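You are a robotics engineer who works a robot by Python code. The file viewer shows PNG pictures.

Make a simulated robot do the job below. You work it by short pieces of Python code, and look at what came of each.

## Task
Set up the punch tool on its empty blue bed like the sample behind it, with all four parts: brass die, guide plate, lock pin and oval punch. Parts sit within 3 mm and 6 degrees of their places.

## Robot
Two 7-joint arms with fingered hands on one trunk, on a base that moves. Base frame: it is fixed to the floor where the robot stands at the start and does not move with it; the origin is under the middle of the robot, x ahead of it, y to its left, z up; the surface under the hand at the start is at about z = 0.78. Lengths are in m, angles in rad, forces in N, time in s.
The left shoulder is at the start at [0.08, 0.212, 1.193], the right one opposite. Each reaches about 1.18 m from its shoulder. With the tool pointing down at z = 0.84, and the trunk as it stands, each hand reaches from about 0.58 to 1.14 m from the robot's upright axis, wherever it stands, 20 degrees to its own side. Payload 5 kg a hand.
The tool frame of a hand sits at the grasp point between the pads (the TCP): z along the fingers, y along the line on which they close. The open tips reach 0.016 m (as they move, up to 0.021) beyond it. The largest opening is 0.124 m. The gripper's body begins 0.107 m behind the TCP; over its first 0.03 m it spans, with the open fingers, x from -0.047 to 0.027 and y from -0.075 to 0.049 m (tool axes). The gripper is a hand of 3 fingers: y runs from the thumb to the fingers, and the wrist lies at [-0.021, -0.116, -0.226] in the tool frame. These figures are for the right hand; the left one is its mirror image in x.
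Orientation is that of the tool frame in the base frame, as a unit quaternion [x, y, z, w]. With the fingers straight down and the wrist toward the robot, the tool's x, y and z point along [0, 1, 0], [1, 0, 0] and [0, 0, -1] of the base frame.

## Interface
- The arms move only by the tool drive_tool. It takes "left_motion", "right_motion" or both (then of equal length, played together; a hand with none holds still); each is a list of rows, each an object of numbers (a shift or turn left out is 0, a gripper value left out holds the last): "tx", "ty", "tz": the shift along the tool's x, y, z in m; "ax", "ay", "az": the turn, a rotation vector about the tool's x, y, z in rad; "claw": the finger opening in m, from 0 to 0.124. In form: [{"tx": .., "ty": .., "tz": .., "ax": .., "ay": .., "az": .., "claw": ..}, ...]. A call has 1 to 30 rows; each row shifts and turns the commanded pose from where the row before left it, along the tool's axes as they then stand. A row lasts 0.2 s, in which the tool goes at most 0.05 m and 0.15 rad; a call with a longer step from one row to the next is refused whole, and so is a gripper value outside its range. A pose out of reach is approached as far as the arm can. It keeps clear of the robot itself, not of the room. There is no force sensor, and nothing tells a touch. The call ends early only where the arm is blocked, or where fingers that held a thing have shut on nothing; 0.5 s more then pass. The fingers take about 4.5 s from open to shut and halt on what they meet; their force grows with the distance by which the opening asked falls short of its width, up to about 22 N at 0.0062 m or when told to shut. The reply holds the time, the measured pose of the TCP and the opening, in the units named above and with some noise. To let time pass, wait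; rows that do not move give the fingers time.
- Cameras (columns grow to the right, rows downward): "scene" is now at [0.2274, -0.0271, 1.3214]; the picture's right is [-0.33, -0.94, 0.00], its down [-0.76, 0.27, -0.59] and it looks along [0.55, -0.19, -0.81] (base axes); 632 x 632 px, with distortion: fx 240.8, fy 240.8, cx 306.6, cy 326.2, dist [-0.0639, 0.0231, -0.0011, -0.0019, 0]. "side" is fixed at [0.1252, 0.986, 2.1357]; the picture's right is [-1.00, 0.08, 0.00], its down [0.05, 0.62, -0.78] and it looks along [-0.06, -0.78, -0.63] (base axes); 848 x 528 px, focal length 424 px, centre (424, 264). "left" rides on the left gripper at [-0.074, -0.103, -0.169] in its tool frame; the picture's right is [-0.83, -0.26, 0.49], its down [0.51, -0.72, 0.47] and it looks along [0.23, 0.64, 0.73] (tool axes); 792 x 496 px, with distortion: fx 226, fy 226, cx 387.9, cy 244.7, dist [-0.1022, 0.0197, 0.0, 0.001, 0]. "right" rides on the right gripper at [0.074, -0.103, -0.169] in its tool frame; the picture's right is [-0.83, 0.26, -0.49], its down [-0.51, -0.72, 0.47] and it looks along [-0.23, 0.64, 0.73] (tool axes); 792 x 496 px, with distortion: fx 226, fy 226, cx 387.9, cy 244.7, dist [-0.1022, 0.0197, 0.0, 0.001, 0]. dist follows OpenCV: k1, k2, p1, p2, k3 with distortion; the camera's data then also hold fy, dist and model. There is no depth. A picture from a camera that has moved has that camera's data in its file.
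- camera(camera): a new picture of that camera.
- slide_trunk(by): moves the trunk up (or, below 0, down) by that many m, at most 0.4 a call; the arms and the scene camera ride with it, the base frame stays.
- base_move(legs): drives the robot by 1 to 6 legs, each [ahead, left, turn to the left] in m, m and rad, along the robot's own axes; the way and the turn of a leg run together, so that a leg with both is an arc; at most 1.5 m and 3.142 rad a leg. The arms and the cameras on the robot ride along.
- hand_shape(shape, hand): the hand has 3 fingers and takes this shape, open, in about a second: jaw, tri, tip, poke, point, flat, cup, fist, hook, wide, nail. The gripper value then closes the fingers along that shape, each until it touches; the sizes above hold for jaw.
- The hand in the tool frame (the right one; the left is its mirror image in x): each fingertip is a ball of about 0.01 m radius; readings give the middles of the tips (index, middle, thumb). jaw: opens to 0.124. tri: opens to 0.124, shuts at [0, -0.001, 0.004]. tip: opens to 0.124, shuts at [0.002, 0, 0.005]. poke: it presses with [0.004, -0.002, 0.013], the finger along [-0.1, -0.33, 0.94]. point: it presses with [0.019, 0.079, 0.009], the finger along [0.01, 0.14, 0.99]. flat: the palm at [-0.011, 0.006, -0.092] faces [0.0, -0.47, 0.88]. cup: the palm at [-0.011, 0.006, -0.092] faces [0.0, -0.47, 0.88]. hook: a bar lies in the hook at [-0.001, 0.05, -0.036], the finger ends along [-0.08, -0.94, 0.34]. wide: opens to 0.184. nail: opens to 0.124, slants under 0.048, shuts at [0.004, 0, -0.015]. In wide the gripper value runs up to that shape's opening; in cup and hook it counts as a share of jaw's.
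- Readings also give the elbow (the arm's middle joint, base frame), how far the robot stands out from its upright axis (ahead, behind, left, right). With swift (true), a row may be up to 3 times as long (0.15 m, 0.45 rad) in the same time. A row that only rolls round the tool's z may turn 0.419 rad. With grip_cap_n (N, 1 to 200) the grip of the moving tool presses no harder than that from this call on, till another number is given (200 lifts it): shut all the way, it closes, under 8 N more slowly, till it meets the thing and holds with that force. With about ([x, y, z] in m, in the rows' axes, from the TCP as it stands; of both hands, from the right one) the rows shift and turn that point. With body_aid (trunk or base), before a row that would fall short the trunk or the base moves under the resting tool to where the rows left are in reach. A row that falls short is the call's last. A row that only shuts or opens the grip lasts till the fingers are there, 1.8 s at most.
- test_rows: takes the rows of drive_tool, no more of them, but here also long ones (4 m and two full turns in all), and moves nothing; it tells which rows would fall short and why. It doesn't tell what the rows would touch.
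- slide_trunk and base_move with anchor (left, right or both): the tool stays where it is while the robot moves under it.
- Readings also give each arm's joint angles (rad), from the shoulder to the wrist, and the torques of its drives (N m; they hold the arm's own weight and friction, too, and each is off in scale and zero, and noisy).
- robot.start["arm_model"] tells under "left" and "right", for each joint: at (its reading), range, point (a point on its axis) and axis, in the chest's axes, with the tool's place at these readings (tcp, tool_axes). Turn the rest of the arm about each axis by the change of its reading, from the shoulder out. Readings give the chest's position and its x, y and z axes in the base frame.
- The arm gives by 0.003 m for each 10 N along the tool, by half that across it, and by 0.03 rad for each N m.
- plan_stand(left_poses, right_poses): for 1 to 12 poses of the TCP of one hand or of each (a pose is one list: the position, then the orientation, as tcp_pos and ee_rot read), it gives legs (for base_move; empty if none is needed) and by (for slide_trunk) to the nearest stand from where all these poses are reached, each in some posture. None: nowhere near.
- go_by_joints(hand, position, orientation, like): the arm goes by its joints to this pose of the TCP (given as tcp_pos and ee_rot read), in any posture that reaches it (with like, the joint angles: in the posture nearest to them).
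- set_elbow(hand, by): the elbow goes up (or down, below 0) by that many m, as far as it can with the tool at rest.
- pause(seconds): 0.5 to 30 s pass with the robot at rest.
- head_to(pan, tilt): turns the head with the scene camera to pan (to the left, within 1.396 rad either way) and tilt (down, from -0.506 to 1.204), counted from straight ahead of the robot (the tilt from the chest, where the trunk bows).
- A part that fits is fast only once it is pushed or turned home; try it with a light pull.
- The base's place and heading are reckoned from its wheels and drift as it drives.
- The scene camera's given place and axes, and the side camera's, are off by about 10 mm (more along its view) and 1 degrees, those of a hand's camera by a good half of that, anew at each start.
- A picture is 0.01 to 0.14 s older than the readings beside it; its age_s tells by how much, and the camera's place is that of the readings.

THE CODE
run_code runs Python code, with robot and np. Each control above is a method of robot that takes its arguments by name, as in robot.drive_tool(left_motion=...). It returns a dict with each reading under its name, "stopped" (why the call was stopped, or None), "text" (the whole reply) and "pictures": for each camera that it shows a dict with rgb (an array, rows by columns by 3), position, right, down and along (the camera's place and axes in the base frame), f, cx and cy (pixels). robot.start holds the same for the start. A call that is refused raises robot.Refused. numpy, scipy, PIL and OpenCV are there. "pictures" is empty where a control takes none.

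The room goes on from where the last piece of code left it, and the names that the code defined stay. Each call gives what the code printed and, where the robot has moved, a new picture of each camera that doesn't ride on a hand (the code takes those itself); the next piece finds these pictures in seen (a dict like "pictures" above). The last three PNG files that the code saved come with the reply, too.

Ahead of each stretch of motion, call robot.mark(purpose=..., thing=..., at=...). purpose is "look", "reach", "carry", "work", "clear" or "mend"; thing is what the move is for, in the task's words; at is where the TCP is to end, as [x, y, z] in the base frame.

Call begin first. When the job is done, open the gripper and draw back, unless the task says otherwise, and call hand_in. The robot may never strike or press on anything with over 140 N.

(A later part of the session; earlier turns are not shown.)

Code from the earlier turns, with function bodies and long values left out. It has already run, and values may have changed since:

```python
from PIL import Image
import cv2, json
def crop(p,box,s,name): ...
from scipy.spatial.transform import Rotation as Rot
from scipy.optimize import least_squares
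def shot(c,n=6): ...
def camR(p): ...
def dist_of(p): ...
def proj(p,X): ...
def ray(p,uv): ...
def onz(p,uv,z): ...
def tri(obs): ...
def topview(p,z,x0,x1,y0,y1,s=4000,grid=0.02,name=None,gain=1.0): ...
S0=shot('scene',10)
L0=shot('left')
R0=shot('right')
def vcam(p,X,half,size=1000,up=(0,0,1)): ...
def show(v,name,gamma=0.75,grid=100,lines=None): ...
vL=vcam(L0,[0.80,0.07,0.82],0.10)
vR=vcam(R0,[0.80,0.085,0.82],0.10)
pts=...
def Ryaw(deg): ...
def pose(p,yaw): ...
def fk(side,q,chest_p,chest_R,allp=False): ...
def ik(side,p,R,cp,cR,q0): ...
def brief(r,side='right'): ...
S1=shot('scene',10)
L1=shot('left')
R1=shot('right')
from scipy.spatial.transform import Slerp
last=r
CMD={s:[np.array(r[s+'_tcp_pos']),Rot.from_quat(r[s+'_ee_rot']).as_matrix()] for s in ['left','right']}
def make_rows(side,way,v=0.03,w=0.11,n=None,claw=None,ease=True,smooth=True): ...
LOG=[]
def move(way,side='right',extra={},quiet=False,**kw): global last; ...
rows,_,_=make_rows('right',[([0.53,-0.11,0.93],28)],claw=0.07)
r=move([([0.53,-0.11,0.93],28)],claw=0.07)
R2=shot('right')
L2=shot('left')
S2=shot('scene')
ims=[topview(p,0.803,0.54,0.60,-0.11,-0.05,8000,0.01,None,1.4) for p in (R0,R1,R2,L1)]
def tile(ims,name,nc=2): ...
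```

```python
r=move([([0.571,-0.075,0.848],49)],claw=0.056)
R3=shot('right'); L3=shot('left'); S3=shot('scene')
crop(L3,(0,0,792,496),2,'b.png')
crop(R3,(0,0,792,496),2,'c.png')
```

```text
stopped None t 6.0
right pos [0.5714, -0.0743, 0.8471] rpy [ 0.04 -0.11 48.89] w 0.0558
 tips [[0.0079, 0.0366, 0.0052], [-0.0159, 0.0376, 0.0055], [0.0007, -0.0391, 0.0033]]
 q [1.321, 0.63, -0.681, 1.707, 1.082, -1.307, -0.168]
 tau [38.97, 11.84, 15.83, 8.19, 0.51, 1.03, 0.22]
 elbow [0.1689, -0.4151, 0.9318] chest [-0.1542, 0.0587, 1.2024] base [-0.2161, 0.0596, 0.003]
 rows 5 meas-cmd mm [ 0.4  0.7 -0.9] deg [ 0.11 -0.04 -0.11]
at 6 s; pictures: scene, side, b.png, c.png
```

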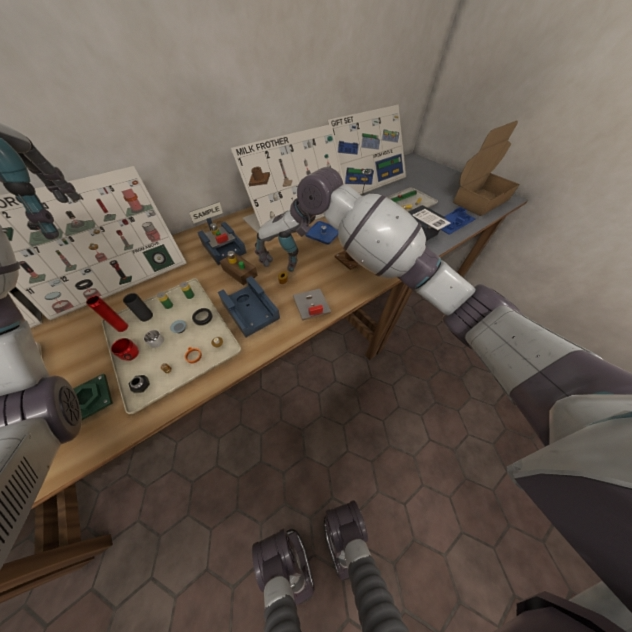

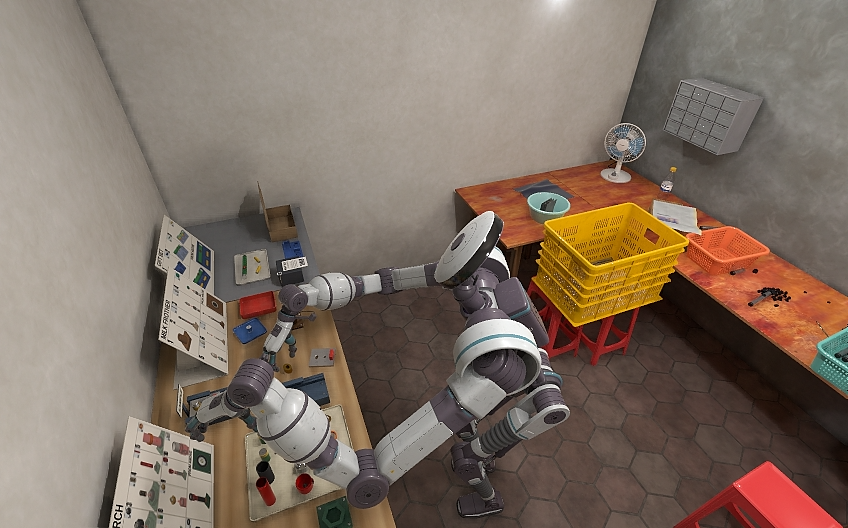

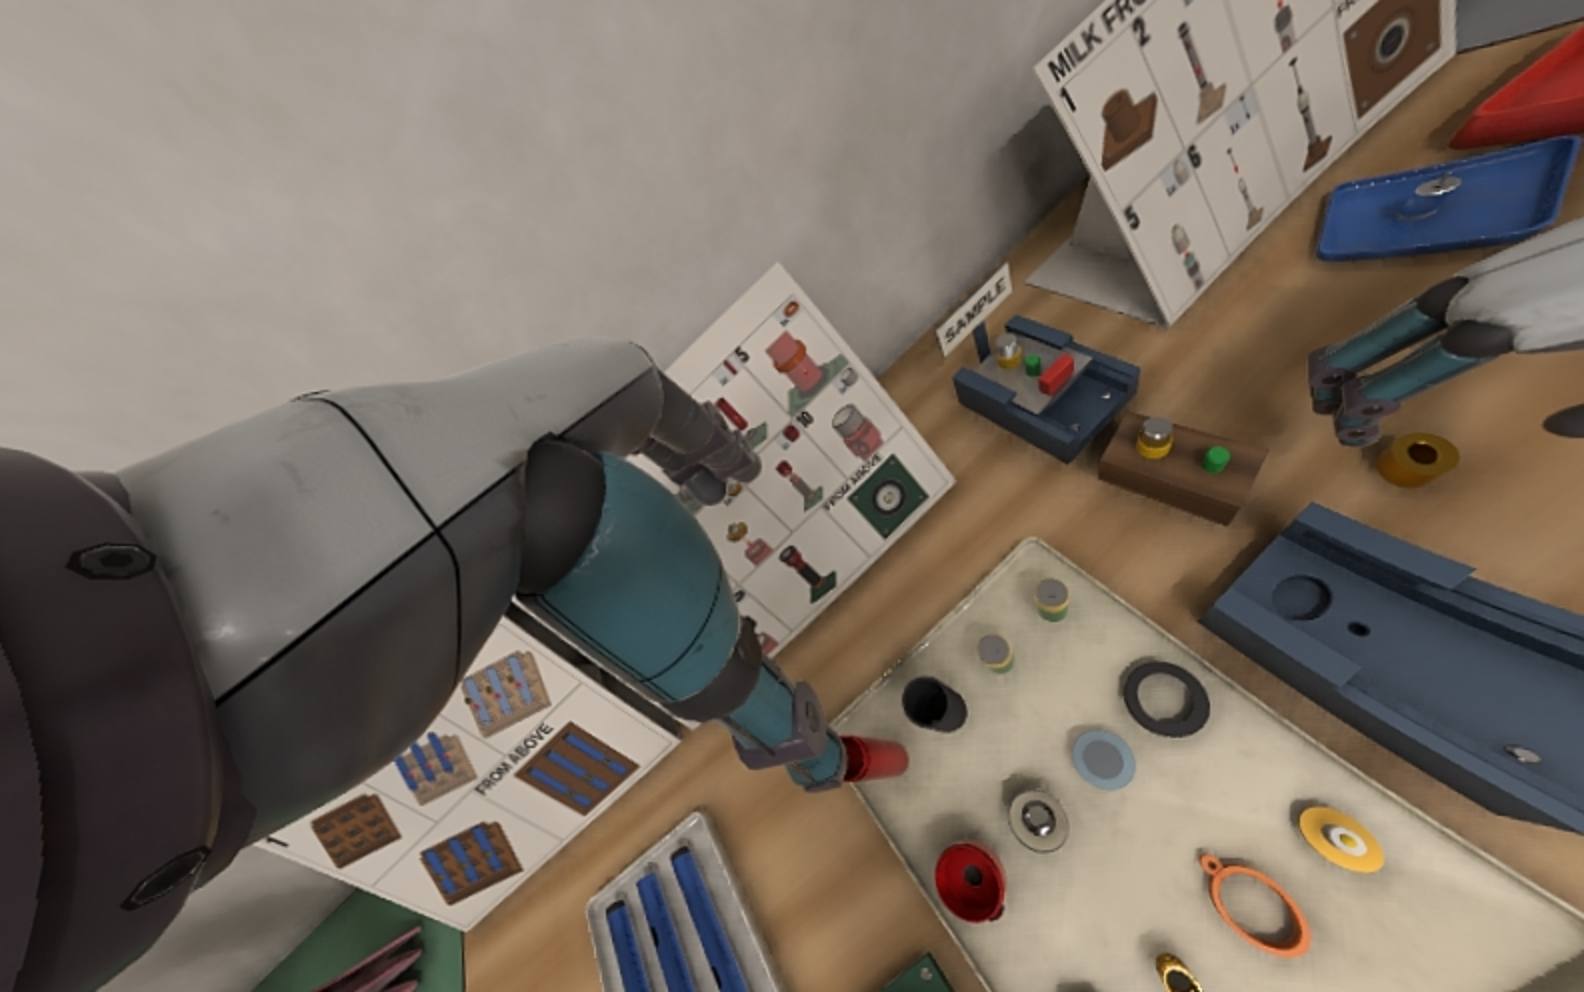

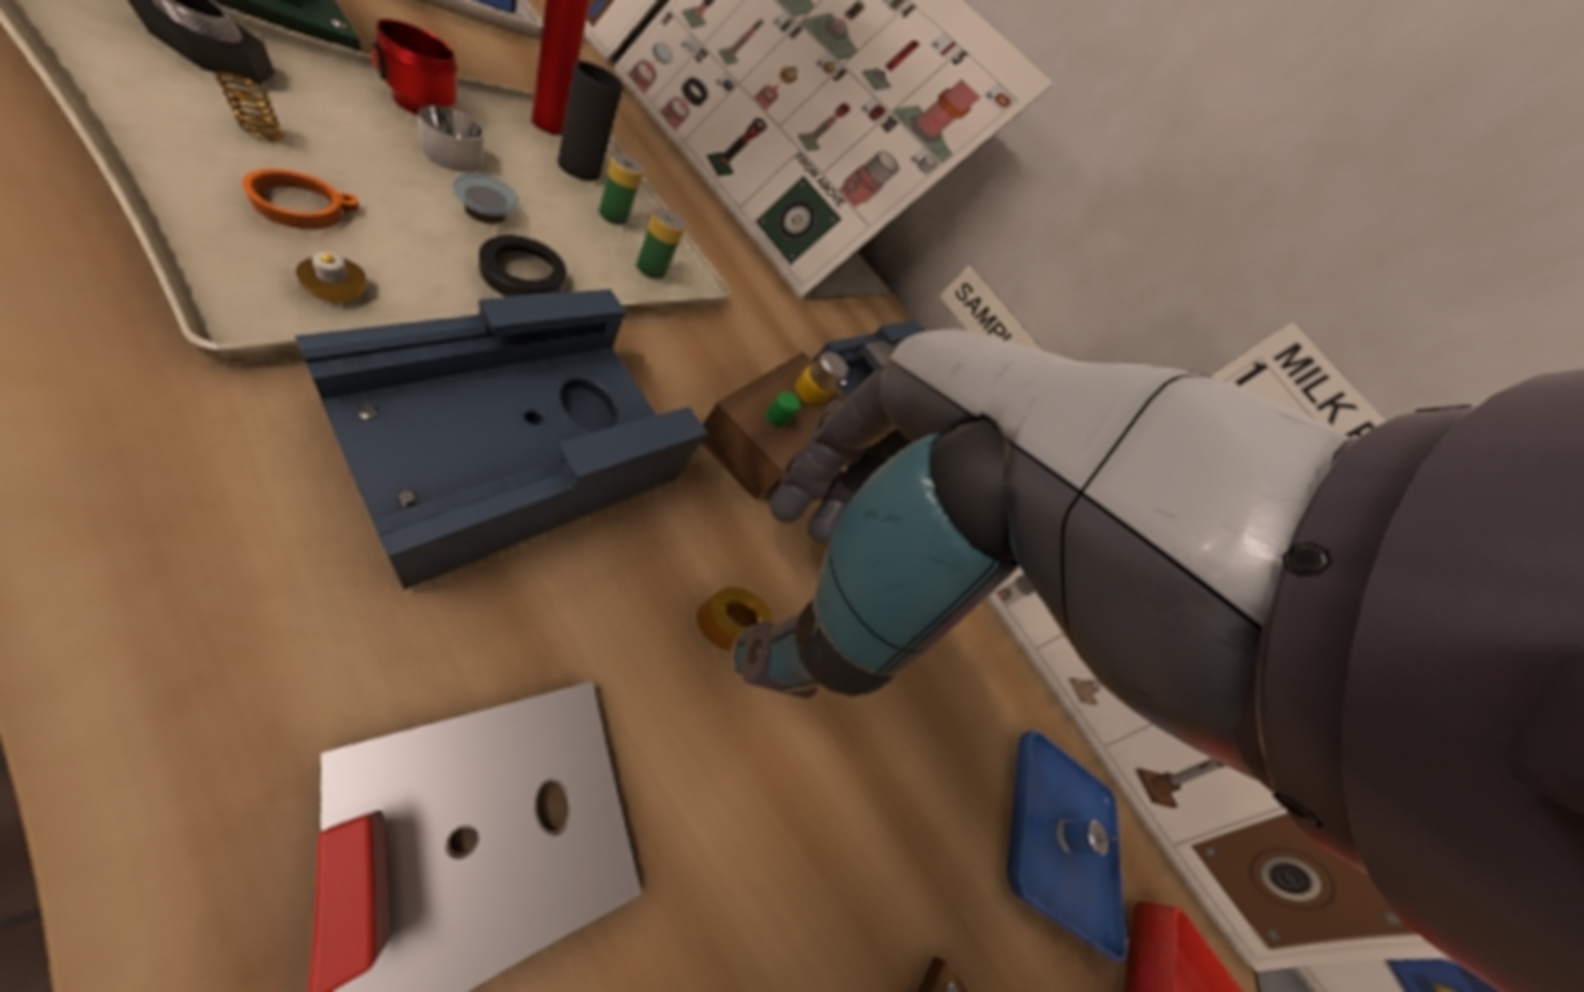

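```python
bc=[0.475,0.045,0.81]
vb={k:vcam(p,bc,0.10,1200) for k,p in dict(R1=R1,R2=R2,R3=R3,L1=L1).items()}
show(vb['R3'],'a.png',0.6); show(vb['R2'],'b.png',0.6); show(vb['L1'],'c.png',0.6)
```

```text
at 6 s; pictures: a.png, b.png, c.png
```

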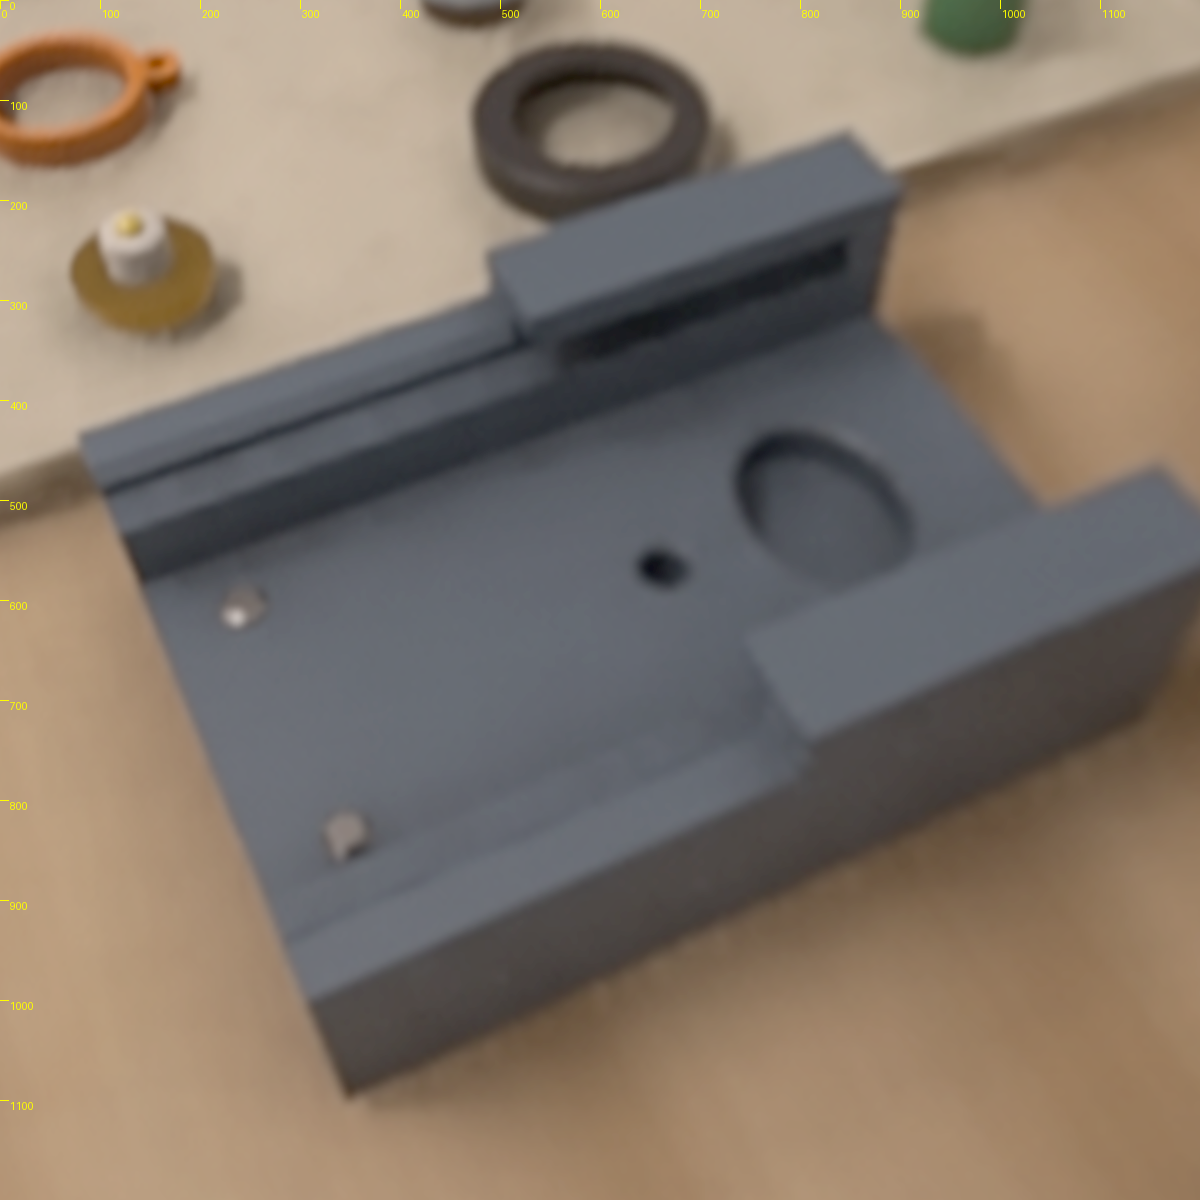

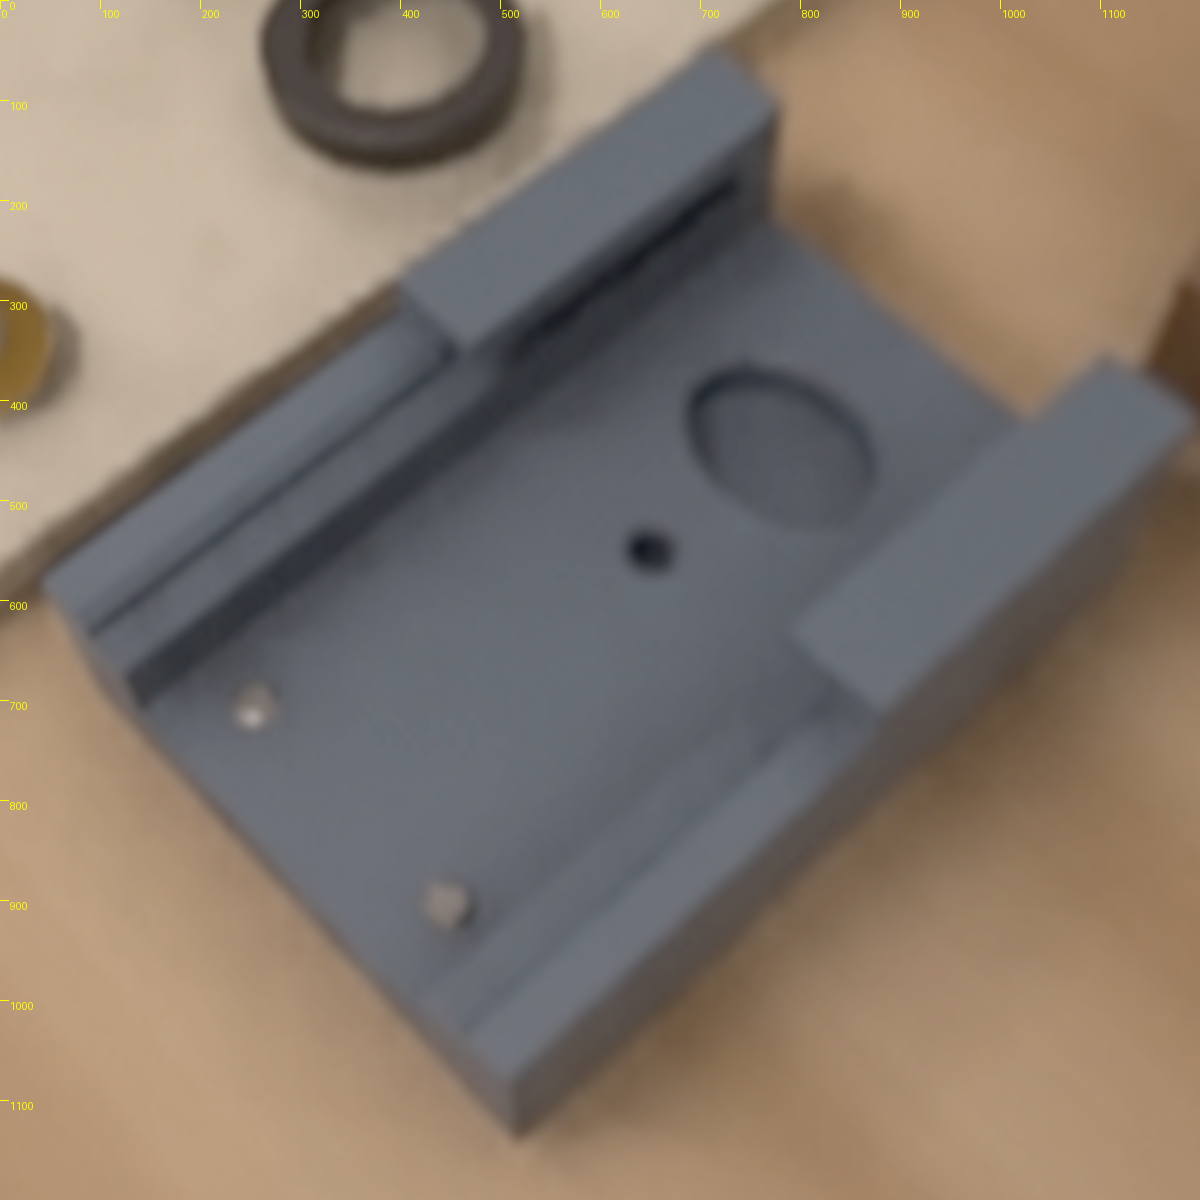

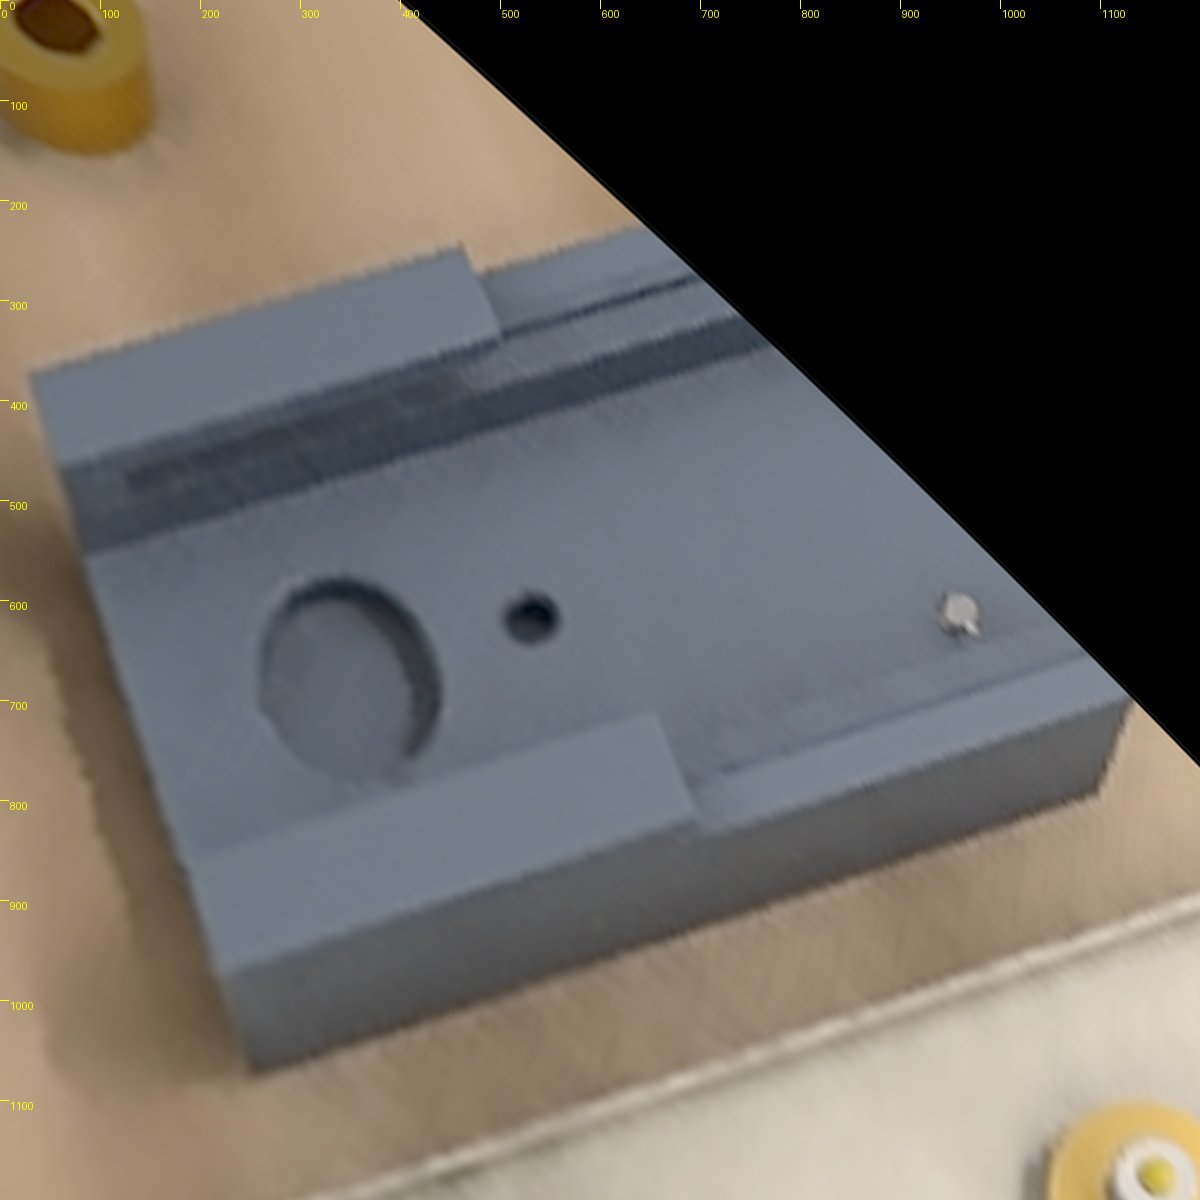

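```python
for p,rd in [(R0,robot.start),(R2,LOG[0][3]),(R3,LOG[1][3])]:
    Rt=Rot.from_quat(rd['right_ee_rot']).as_matrix()
    print(Rt.T@(p['position']-rd['right_tcp_pos']),np.degrees(Rot.from_matrix(Rt.T@camR(p)).as_rotvec()))
for p,l in [(R2,LOG[0]),(R3,LOG[1])]:
    print('cmd',l[2].T@(p['position']-l[1]),np.degrees(Rot.from_matrix(l[2].T@camR(p)).as_rotvec()))
pc=[0.445,-0.13,0.79]
vp={k:vcam(p,pc,0.07,800) for k,p in dict(R1=R1,R2=R2,R3=R3,S0=S0).items()}
tile([show(v,None) for v in vp.values()],'a.png')
show(vb['R1'],'b.png',0.6)
```

```text
[ 0.0761 -0.1018 -0.1695] [-32.0437  48.8663 144.0838]
[ 0.0743 -0.1022 -0.1711] [-31.7699  48.6988 144.3428]
[ 0.0739 -0.1011 -0.1717] [-31.6823  48.9234 144.0902]
cmd [ 0.0747 -0.1021 -0.1712] [-31.5073  48.8177 144.2709]
cmd [ 0.0742 -0.1005 -0.1707] [-31.7313  49.07   144.179 ]
at 6 s; pictures: a.png, b.png
```

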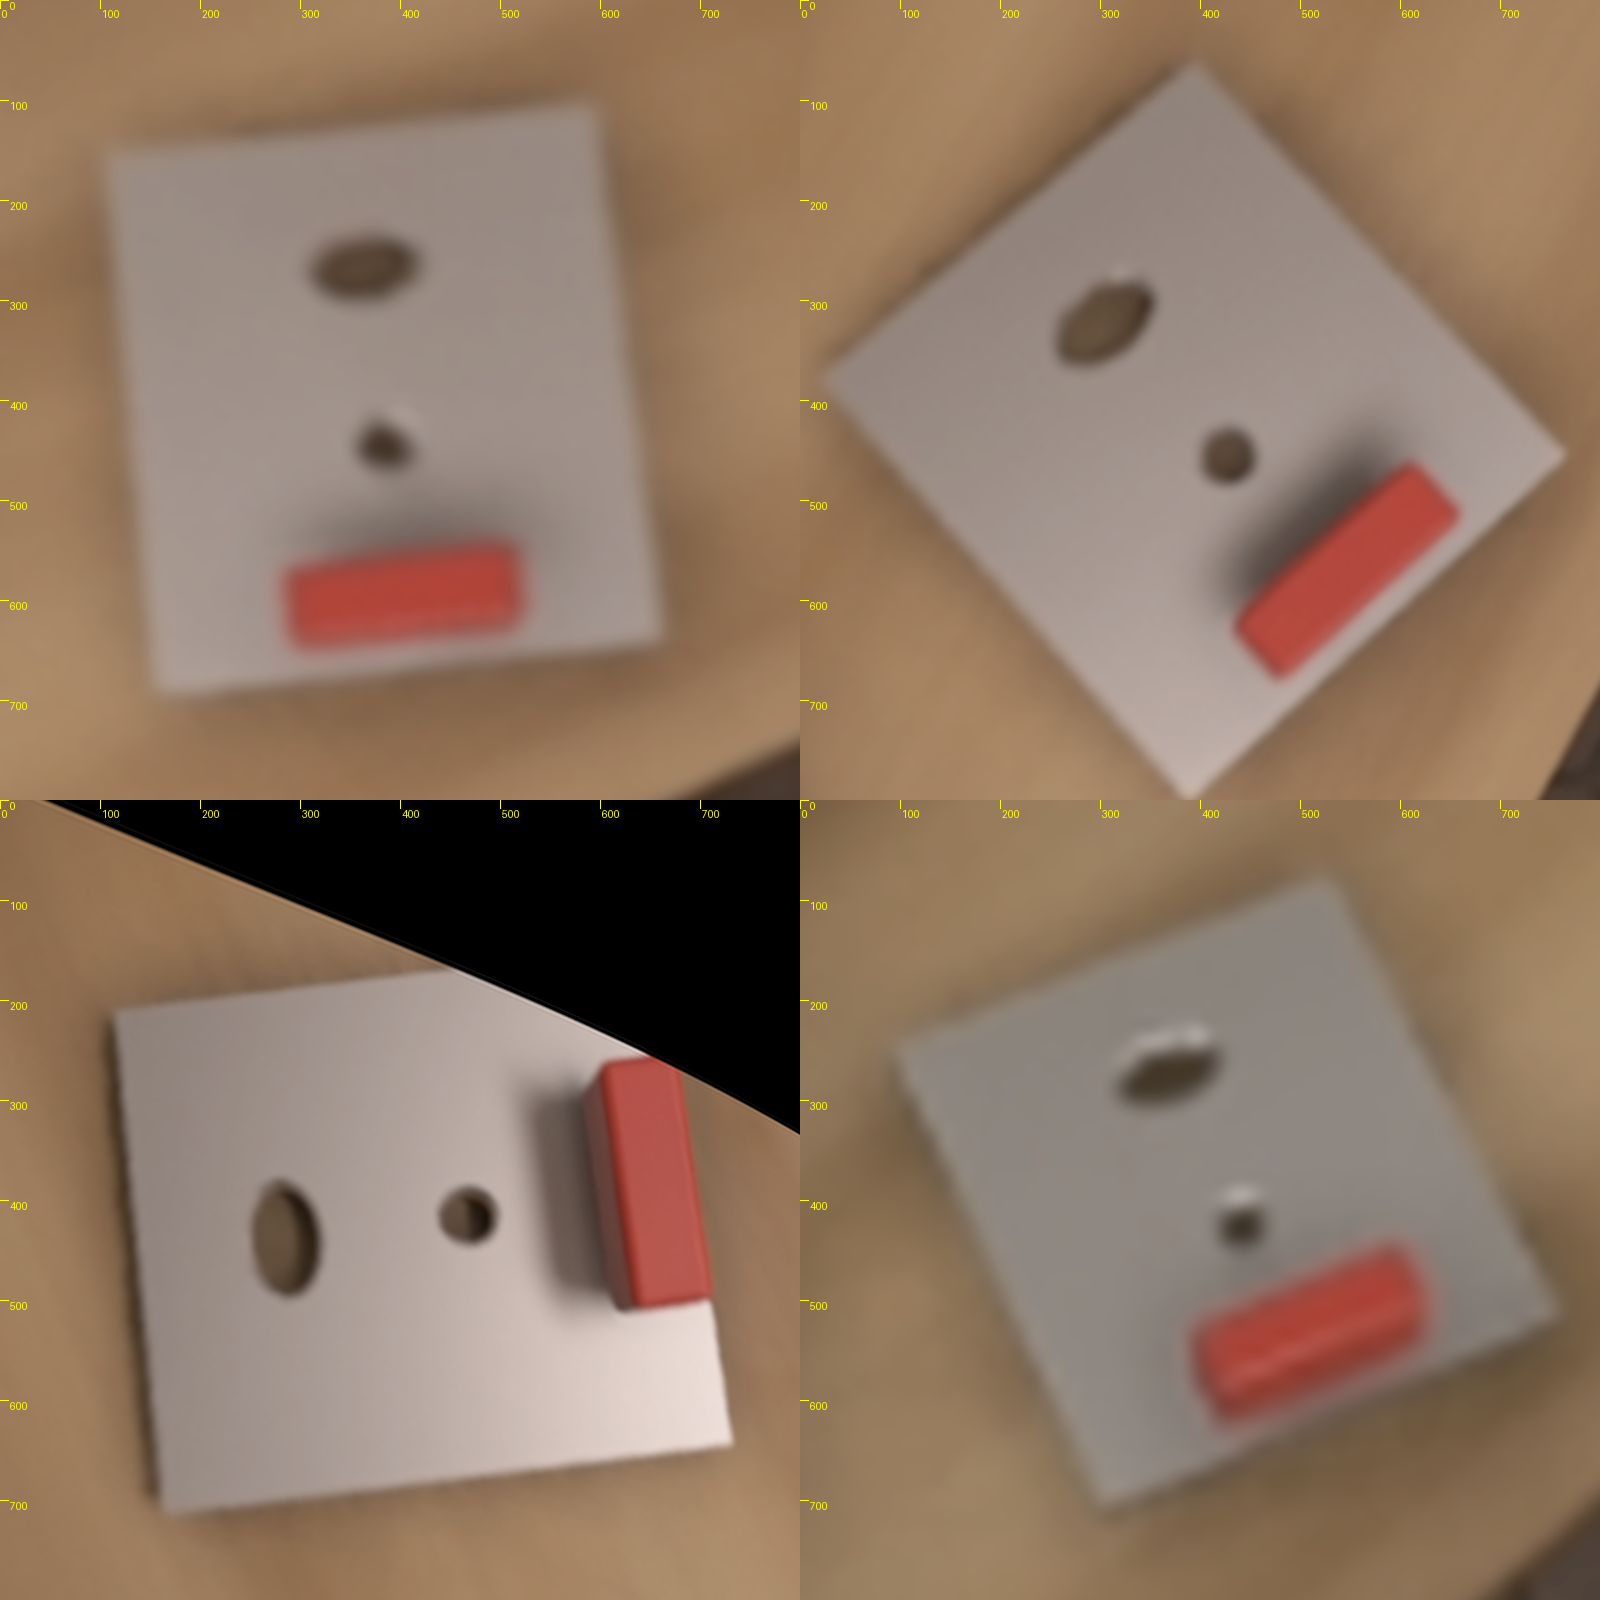

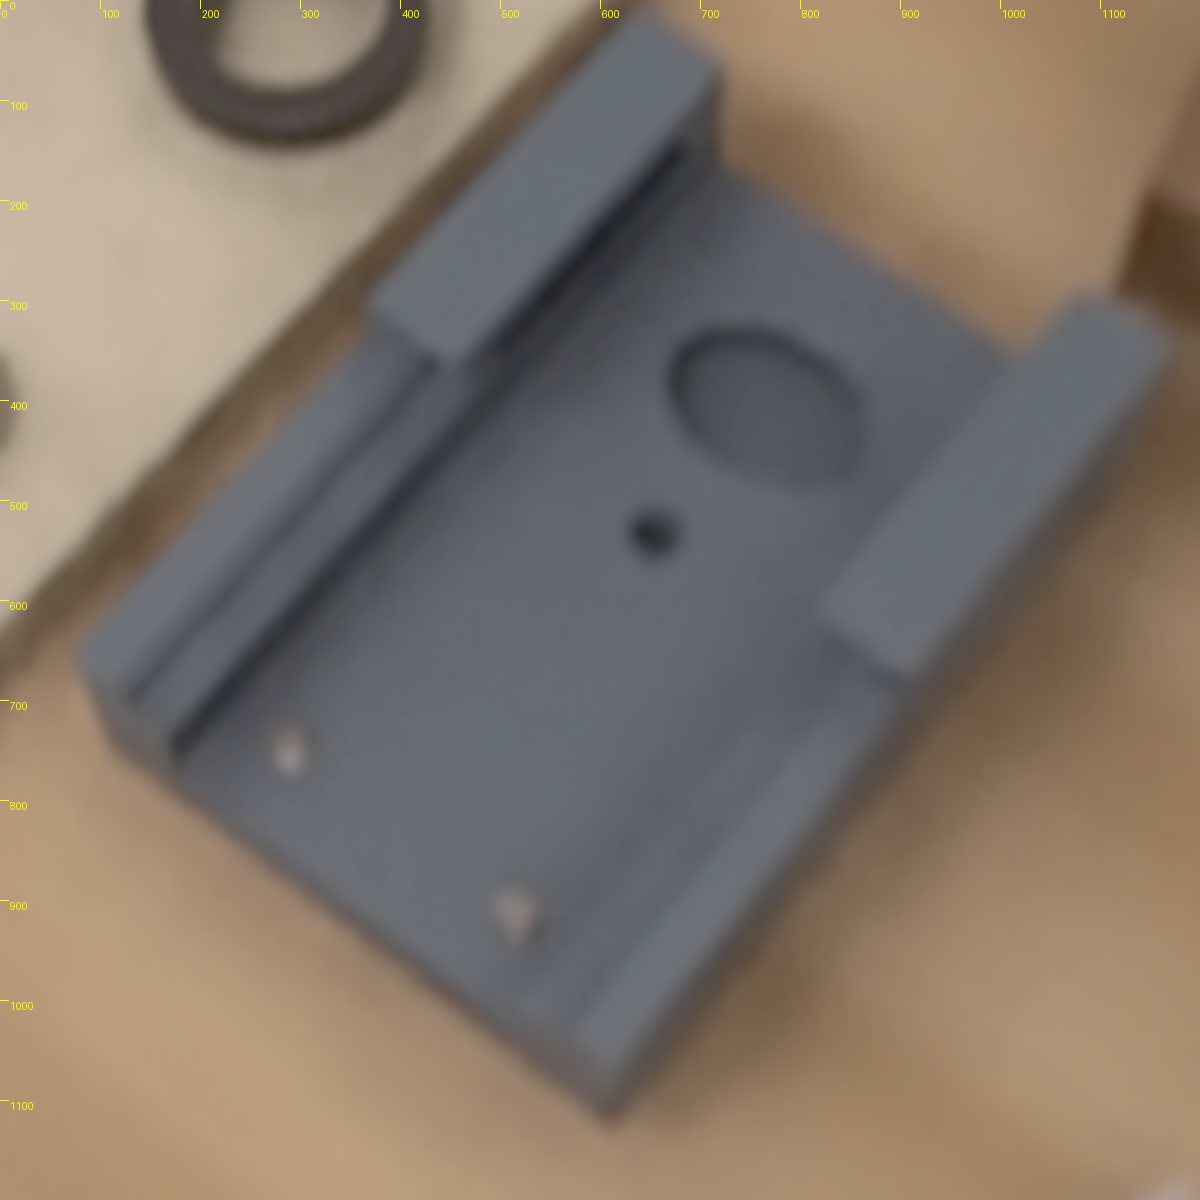

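```python
PIC=dict(R0=R0,R1=R1,R2=R2,R3=R3,L0=L0,L1=L1,S0=S0,S1=S1)
# parameters: mm and degrees
V=dict(zt=785,bx=415,by=25,byaw=17.5,sx=731,sy=57,syaw=16.5,L=148,Wo=53.5,Wi=36,Wg=44.5,hf=17,hl=32,hw=40,ht=48,ul=74,up=113,uh=81,pa=19.5,pb=15.5,rh=5,
 px=400,py=-128,pyaw=-1,PL=95,PW=43.5,pt=7,po=69,ph=37,oa=10,ob=6,rp=5,h0=4,h1=15,hW=20,hh=26,
 dx=572,dy=-76,dyaw=49,da=18.5,db=14.5,dh=20,ia=10,ib=6,
 kx=650,ky=48,kyaw=29,kL=53,kW=28,kH=36,nx=628,ny=37,nr=7.7,nz=55,qx=670,qy=60,qr=11.3,qz=68,cr=14,cz=48,
 ox=0,oy=0,oyaw=0)
PRI={}
for c,(st,sr) in dict(R=(6,0.6),L=(6,0.6),S=(12,1)).items():
    for i in range(6): V[f'm{c}{i}']=0.; PRI[f'm{c}{i}']=(0,st if i<3 else sr)
    for k in 'uv': V[f'c{c}{k}']=0.; PRI[f'c{c}{k}']=(0,0.5)
PRI.update(ox=(0,3),oy=(0,3),oyaw=(0,0.3))
def addpic(k,p,st=0.3,sr=0.05):
    PIC[k]=p; p['R']=camR(p)
    for i in range(6): V[f'e{k}_{i}']=0.; PRI[f'e{k}_{i}']=(0,st if i<3 else sr)
for k in list(PIC): addpic(k,PIC[k])
def Rz(d):
    c,s=np.cos(np.radians(d)),np.sin(np.radians(d)); return np.array([[c,-s,0],[s,c,0],[0,0,1.]])
def rv(d): return cv2.Rodrigues(np.radians(np.array(d,float)))[0]
def cam(k,V):
    p=PIC[k]; c=k[0]
    m=np.array([V[f'm{c}{i}']+V[f'e{k}_{i}'] for i in range(6)])
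    R=p['R']@rv(m[3:]); t=p['position']+p['R']@m[:3]/1000
    if k[1:]=='0':
        Q=Rz(V['oyaw']); R=Q@R; t=Q@t+np.array([V['ox'],V['oy'],0])/1000
    q=dict(rgb=p['rgb'],position=t,right=R[:,0],down=R[:,1],along=R[:,2],f=p['f'],fy=p['fy'],dist=p['dist'],cx=p['cx']+V[f'c{c}u'],cy=p['cy']+V[f'c{c}v'])
    return q
def W(V,o,loc):
    return (np.asarray(loc,float)@Rz(V[o+'yaw']).T+np.array([V[o+'x'],V[o+'y'],V['zt']]))/1000
OBS=[]
def ob(k,v,o,expr,uv):
    raw=proj(v['src'],v['position']+ray(v,uv)) if v is not None else np.array(uv,float)
    OBS.append((k,o,compile(expr,'','eval'),raw,expr))
for k,d in dict(
 R3={'0,Wo,hw':(80,436),'0,-Wo,hw':(315,1000),'0,-Wo,0':(350,1098),'L,-Wo,0':(1142,715),'ul,Wo,ht':(488,253),'L,Wo,ht':(851,130),'L,Wi,ht':(904,185),'L,-Wi,ht':(1161,462),'ul,-Wi,ht':(745,637),'ul,-Wo,ht':(812,738),'0,Wi,hf':(143,582),'0,Wi,hl':(124,537),'L,Wi,hf':(873,318),'uh,0,hf':(663,568),'up,0,hf':(825,508),'0,Wg,hl':(105,495)},
 R2={'0,Wo,hw':(42,583),'0,-Wo,hw':(512,1088),'0,-Wo,0':(518,1140),'ul,Wo,ht':(398,285),'L,Wo,ht':(716,45),'L,Wi,ht':(784,100),'L,-Wi,ht':(1108,353),'L,-Wo,ht':(1198,420),'ul,-Wi,ht':(790,632),'ul,-Wo,ht':(879,711),'0,Wi,hf':(143,711),'0,Wi,hl':(126,680),'L,Wi,hf':(772,217),'uh,0,hf':(651,553),'up,0,hf':(782,447)},
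 R1={'0,Wo,hw':(75,655),'0,-Wo,0':(612,1128),'ul,Wo,ht':(366,300),'L,Wo,ht':(638,5),'L,Wi,ht':(724,65),'L,-Wi,ht':(1085,283),'L,-Wo,ht':(1178,338),'ul,-Wi,ht':(818,612),'ul,-Wo,ht':(908,675),'0,Wi,hf':(180,765),'uh,0,hf':(655,534),'up,0,hf':(766,407)},
 L1={'L,-Wo,ht':(27,374),'L,-Wi,ht':(57,468),'ul,-Wo,ht':(461,243),'ul,-Wi,ht':(503,336),'L,Wo,ht':(221,978),'L,Wo,0':(250,1078),'0,Wo,0':(1098,793),'ul,Wi,ht':(655,708),'ul,Wo,ht':(700,815),'L,-Wi,hf':(85,558),'uh,0,hf':(531,618),'up,0,hf':(350,680)}).items():
    for e,uv in d.items(): ob(k,vb[k],'b',e,uv)
vS=vcam(S0,[0.49,0.04,0.80],0.10)
for e,uv in {'L,Wo,ht':(210,140),'L,Wi,ht':(302,137),'L,-Wo,ht':(748,118),'ul,Wo,ht':(210,466),'ul,-Wo,ht':(778,440),'0,Wo,0':(230,922),'0,-Wo,0':(795,897),'uh,0,hf':(494,490),'up,0,hf':(488,354)}.items(): ob('S0',vS,'b',e,uv)
for n,e in dict(lipR_far_out='L,-Wo,ht',lipR_far_in='L,-Wi,ht',lipR_near_out='ul,-Wo,ht',lipR_near_in='ul,-Wi,ht',lipL_far_in='L,Wi,ht',lipL_far_out='L,Wo,ht',lipL_near_in='ul,Wi,ht',lipL_near_out='ul,Wo,ht',wallR_near_out='0,-Wo,hw',wallL_near_out='0,Wo,hw').items():
    ob('L0',vL,'s',e,pts[n][0]); ob('R0',vR,'s',e,pts[n][1])
for k,d in dict(R1={'PL,PW,pt':(103,152),'PL,-PW,pt':(597,98),'0,PW,pt':(155,697),'0,-PW,pt':(666,641),'po,0,pt':(365,268),'ph,0,pt':(385,442)},
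 R2={'PL,PW,pt':(20,377),'PL,-PW,pt':(395,57),'0,PW,pt':(388,805),'0,-PW,pt':(768,454),'po,0,pt':(305,322),'ph,0,pt':(428,456),'h1,hW,hh':(432,627),'h0,hW,hh':(480,682),'h0,-hW,hh':(663,515),'h1,-hW,hh':(613,459)},
 R3={'PL,PW,pt':(161,715),'PL,-PW,pt':(113,211),'0,PW,pt':(734,644),'po,0,pt':(287,439),'ph,0,pt':(469,416),'h1,hW,hh':(636,510),'h0,hW,hh':(713,500),'h1,-hW,hh':(600,262),'h1,hW,pt':(616,512),'PL,PW,0':(148,705)},
 S0={'PL,PW,pt':(93,250),'PL,-PW,pt':(525,68),'0,PW,pt':(300,708),'0,-PW,pt':(763,512)}).items():
    for e,uv in d.items(): ob(k,vp[k],'p',e,uv)
def solve(free,resf,loss='soft_l1',fs=1.0,verbose=True,nfev=30):
    x0=np.array([V[k] for k in free],float)
    def f(x):
        U=dict(V); U.update(zip(free,x))
        rr=resf(U)
        if loss!='linear': rr=np.sign(rr)*fs*np.sqrt(np.log1p((rr/fs)**2))
        return np.r_[rr,[(U[k]-PRI[k][0])/PRI[k][1] if k in PRI else (U[k]-V[k])/30 for k in free]]
    s=least_squares(f,x0,diff_step=None,x_scale='jac',max_nfev=nfev)
    V.update(zip(free,s.x)); sd=np.sqrt(np.diag(np.linalg.inv(s.jac.T@s.jac)))
    if verbose: print('rms',np.sqrt(np.mean(s.fun**2)),len(s.fun)); print('; '.join(f'{k} {V[k]:.2f}±{e:.2f}' for k,e in zip(free,sd) if k[0]!='e'))
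    return s
def res_pts(U):
    C={k:cam(k,U) for k in set(o[0] for o in OBS)}
    out=[]
    for k in sorted(C):
        oo=[o for o in OBS if o[0]==k]
        X=np.array([W(U,o[1],eval(o[2],{},U)) for o in oo])
        out.append(((proj(C[k],X)-np.array([o[3] for o in oo]))/0.5).ravel())
    return np.concatenate(out)
free='zt bx by byaw sx sy syaw L Wo Wi Wg hf hl hw ht ul up uh px py pyaw PL PW pt po ph h0 h1 hW hh ox oy oyaw'.split()+[k for k in V if k[0]=='m' or k[:2] in('cR','cL','cS')]
s=solve(free,res_pts,fs=2)
```

```text
rms 0.6449797397357914 285
zt 789.99±4.24; bx 406.63±0.75; by 23.58±0.82; byaw 18.08±0.30; sx 725.53±3.08; sy 58.53±4.70; syaw 17.82±0.45; L 147.20±0.56; Wo 53.80±0.22; Wi 35.98±0.20; Wg 46.27±0.80; hf 18.65±0.75; hl 31.63±0.97; hw 38.59±0.86; ht 49.92±0.73; ul 73.46±0.31; up 112.69±0.53; uh 80.92±0.42; px 395.93±1.20; py -129.05±0.90; pyaw 0.07±0.30; PL 96.23±0.52; PW 43.49±0.24; pt 6.57±1.39; po 70.39±0.46; ph 39.00±0.35; h0 4.41±0.31; h1 16.38±0.27; hW 19.68±0.17; hh 25.50±1.47; ox -0.26±2.92; oy 0.11±2.92; oyaw 0.08±0.29; mR0 0.73±2.23; mR1 1.91±2.27; mR2 -2.68±3.14; mR3 0.77±0.24; mR4 -0.33±0.19; mR5 -1.36±0.20; cRu 0.00±0.46; cRv -0.14±0.45; mL0 3.53±2.96; mL1 -0.27±3.12; mL2 1.01±3.45; mL3 -0.71±0.27; mL4 -0.13±0.29; mL5 0.04±0.31; cLu -0.04±0.45; cLv 0.03±0.47; mS0 -0.25±6.46; mS1 -0.52±6.69; mS2 -9.99±4.27; mS3 -0.08±0.62; mS4 -0.52±0.60; mS5 -0.77±0.39; cSu 0.04±0.50; cSv -0.03±0.50
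at 6 s; pictures: none, as the robot has not moved
```

```python
C={k:cam(k,V) for k in PIC}
A1=tri([(C['R1'],(229.5,146)),(C['R2'],(338,139)),(C['R3'],(401.5,148)),(C['L1'],(478,241))])[0]
A2=tri([(C['R1'],(261,10)),(C['R2'],(424,20.5)),(C['R3'],(526,41.5)),(C['L1'],(389,131))])[0]
A3=onz(C['L1'],(233,465),A1[2])
B1=tri([(C['R1'],(334,200)),(C['R0'],(265.5,247.5)),(C['L1'],(585,162))])[0]
B2=tri([(C['R1'],(380,88.5)),(C['R2'],(529,121)),(C['R3'],(647,161)),(C['L1'],(517,34))])[0]
B3=onz(C['L1'],(728,27),B1[2])
print(A1,A2,A3,B1,B2,B3)
def plane(P1,P2,P3):
    e1=(P3-P1); l1=np.linalg.norm(e1); e1/=l1; e2=P2-P1; e2-=e1*(e2@e1); l2=np.linalg.norm(e2); e2/=l2
    return P1,e1,e2,l1,l2
PLN=[plane(A1,A2,A3),plane(B1,B2,B3)]
def planepts(pl,uv,s=1500): return pl[0]+(uv[...,0:1]/s)*pl[1]+(uv[...,1:2]/s)*pl[2]
HM={}
m=np.zeros((496,792),np.uint8); cv2.fillPoly(m,[(np.array([(700,760),(700,700),(728,630),(790,600),(800,545),(760,520),(780,450),(880,350),(920,320),(1000,325),(1200,365),(1350,420),(1480,385),(1584,360),(1584,992),(1040,992),(1130,920),(1380,900),(1250,770),(1090,680),(1010,585),(890,700),(820,720),(810,750),(740,780)])/2).astype(np.int32)],1); HM['R']=m
m=np.zeros((496,792),np.uint8); cv2.fillPoly(m,[(np.array([(0,440),(130,465),(300,385),(640,330),(770,450),(730,510),(735,590),(770,650),(830,690),(855,780),(800,800),(730,770),(660,720),(520,610),(440,730),(240,860),(130,992),(0,992)])/2).astype(np.int32)],1); HM['L']=m
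HM['S']=np.zeros((632,632),np.uint8)
def rect(k,pl,s=1500):
    u,v=np.meshgrid(np.arange(int(pl[3]*s)),np.arange(int(pl[4]*s)))
    X=planepts(pl,np.stack([u,v],-1).astype(float)); c=cam(k,V); uv=proj(c,X).astype(np.float32)
    im=cv2.remap(c['rgb'],uv[...,0],uv[...,1],cv2.INTER_CUBIC)
    ok=cv2.remap(1-HM[k[0]],uv[...,0],uv[...,1],cv2.INTER_NEAREST)
    return im,ok,uv
tile([Image.fromarray((lambda a:a[0]*a[1][...,None])(rect(k,PLN[0]))) for k in PIC],'a.png',3)
tile([Image.fromarray((lambda a:a[0]*a[1][...,None])(rect(k,PLN[1]))) for k in PIC],'b.png',3)
```

```text
[0.7518 0.2169 0.7973] [0.8854 0.261  1.0528] [0.4977 1.0337 0.7973] [ 0.7932 -0.0706  0.7927] [ 0.9227 -0.0213  1.0535] [ 0.9115 -0.4575  0.7927]
at 6 s; pictures: b.png
```

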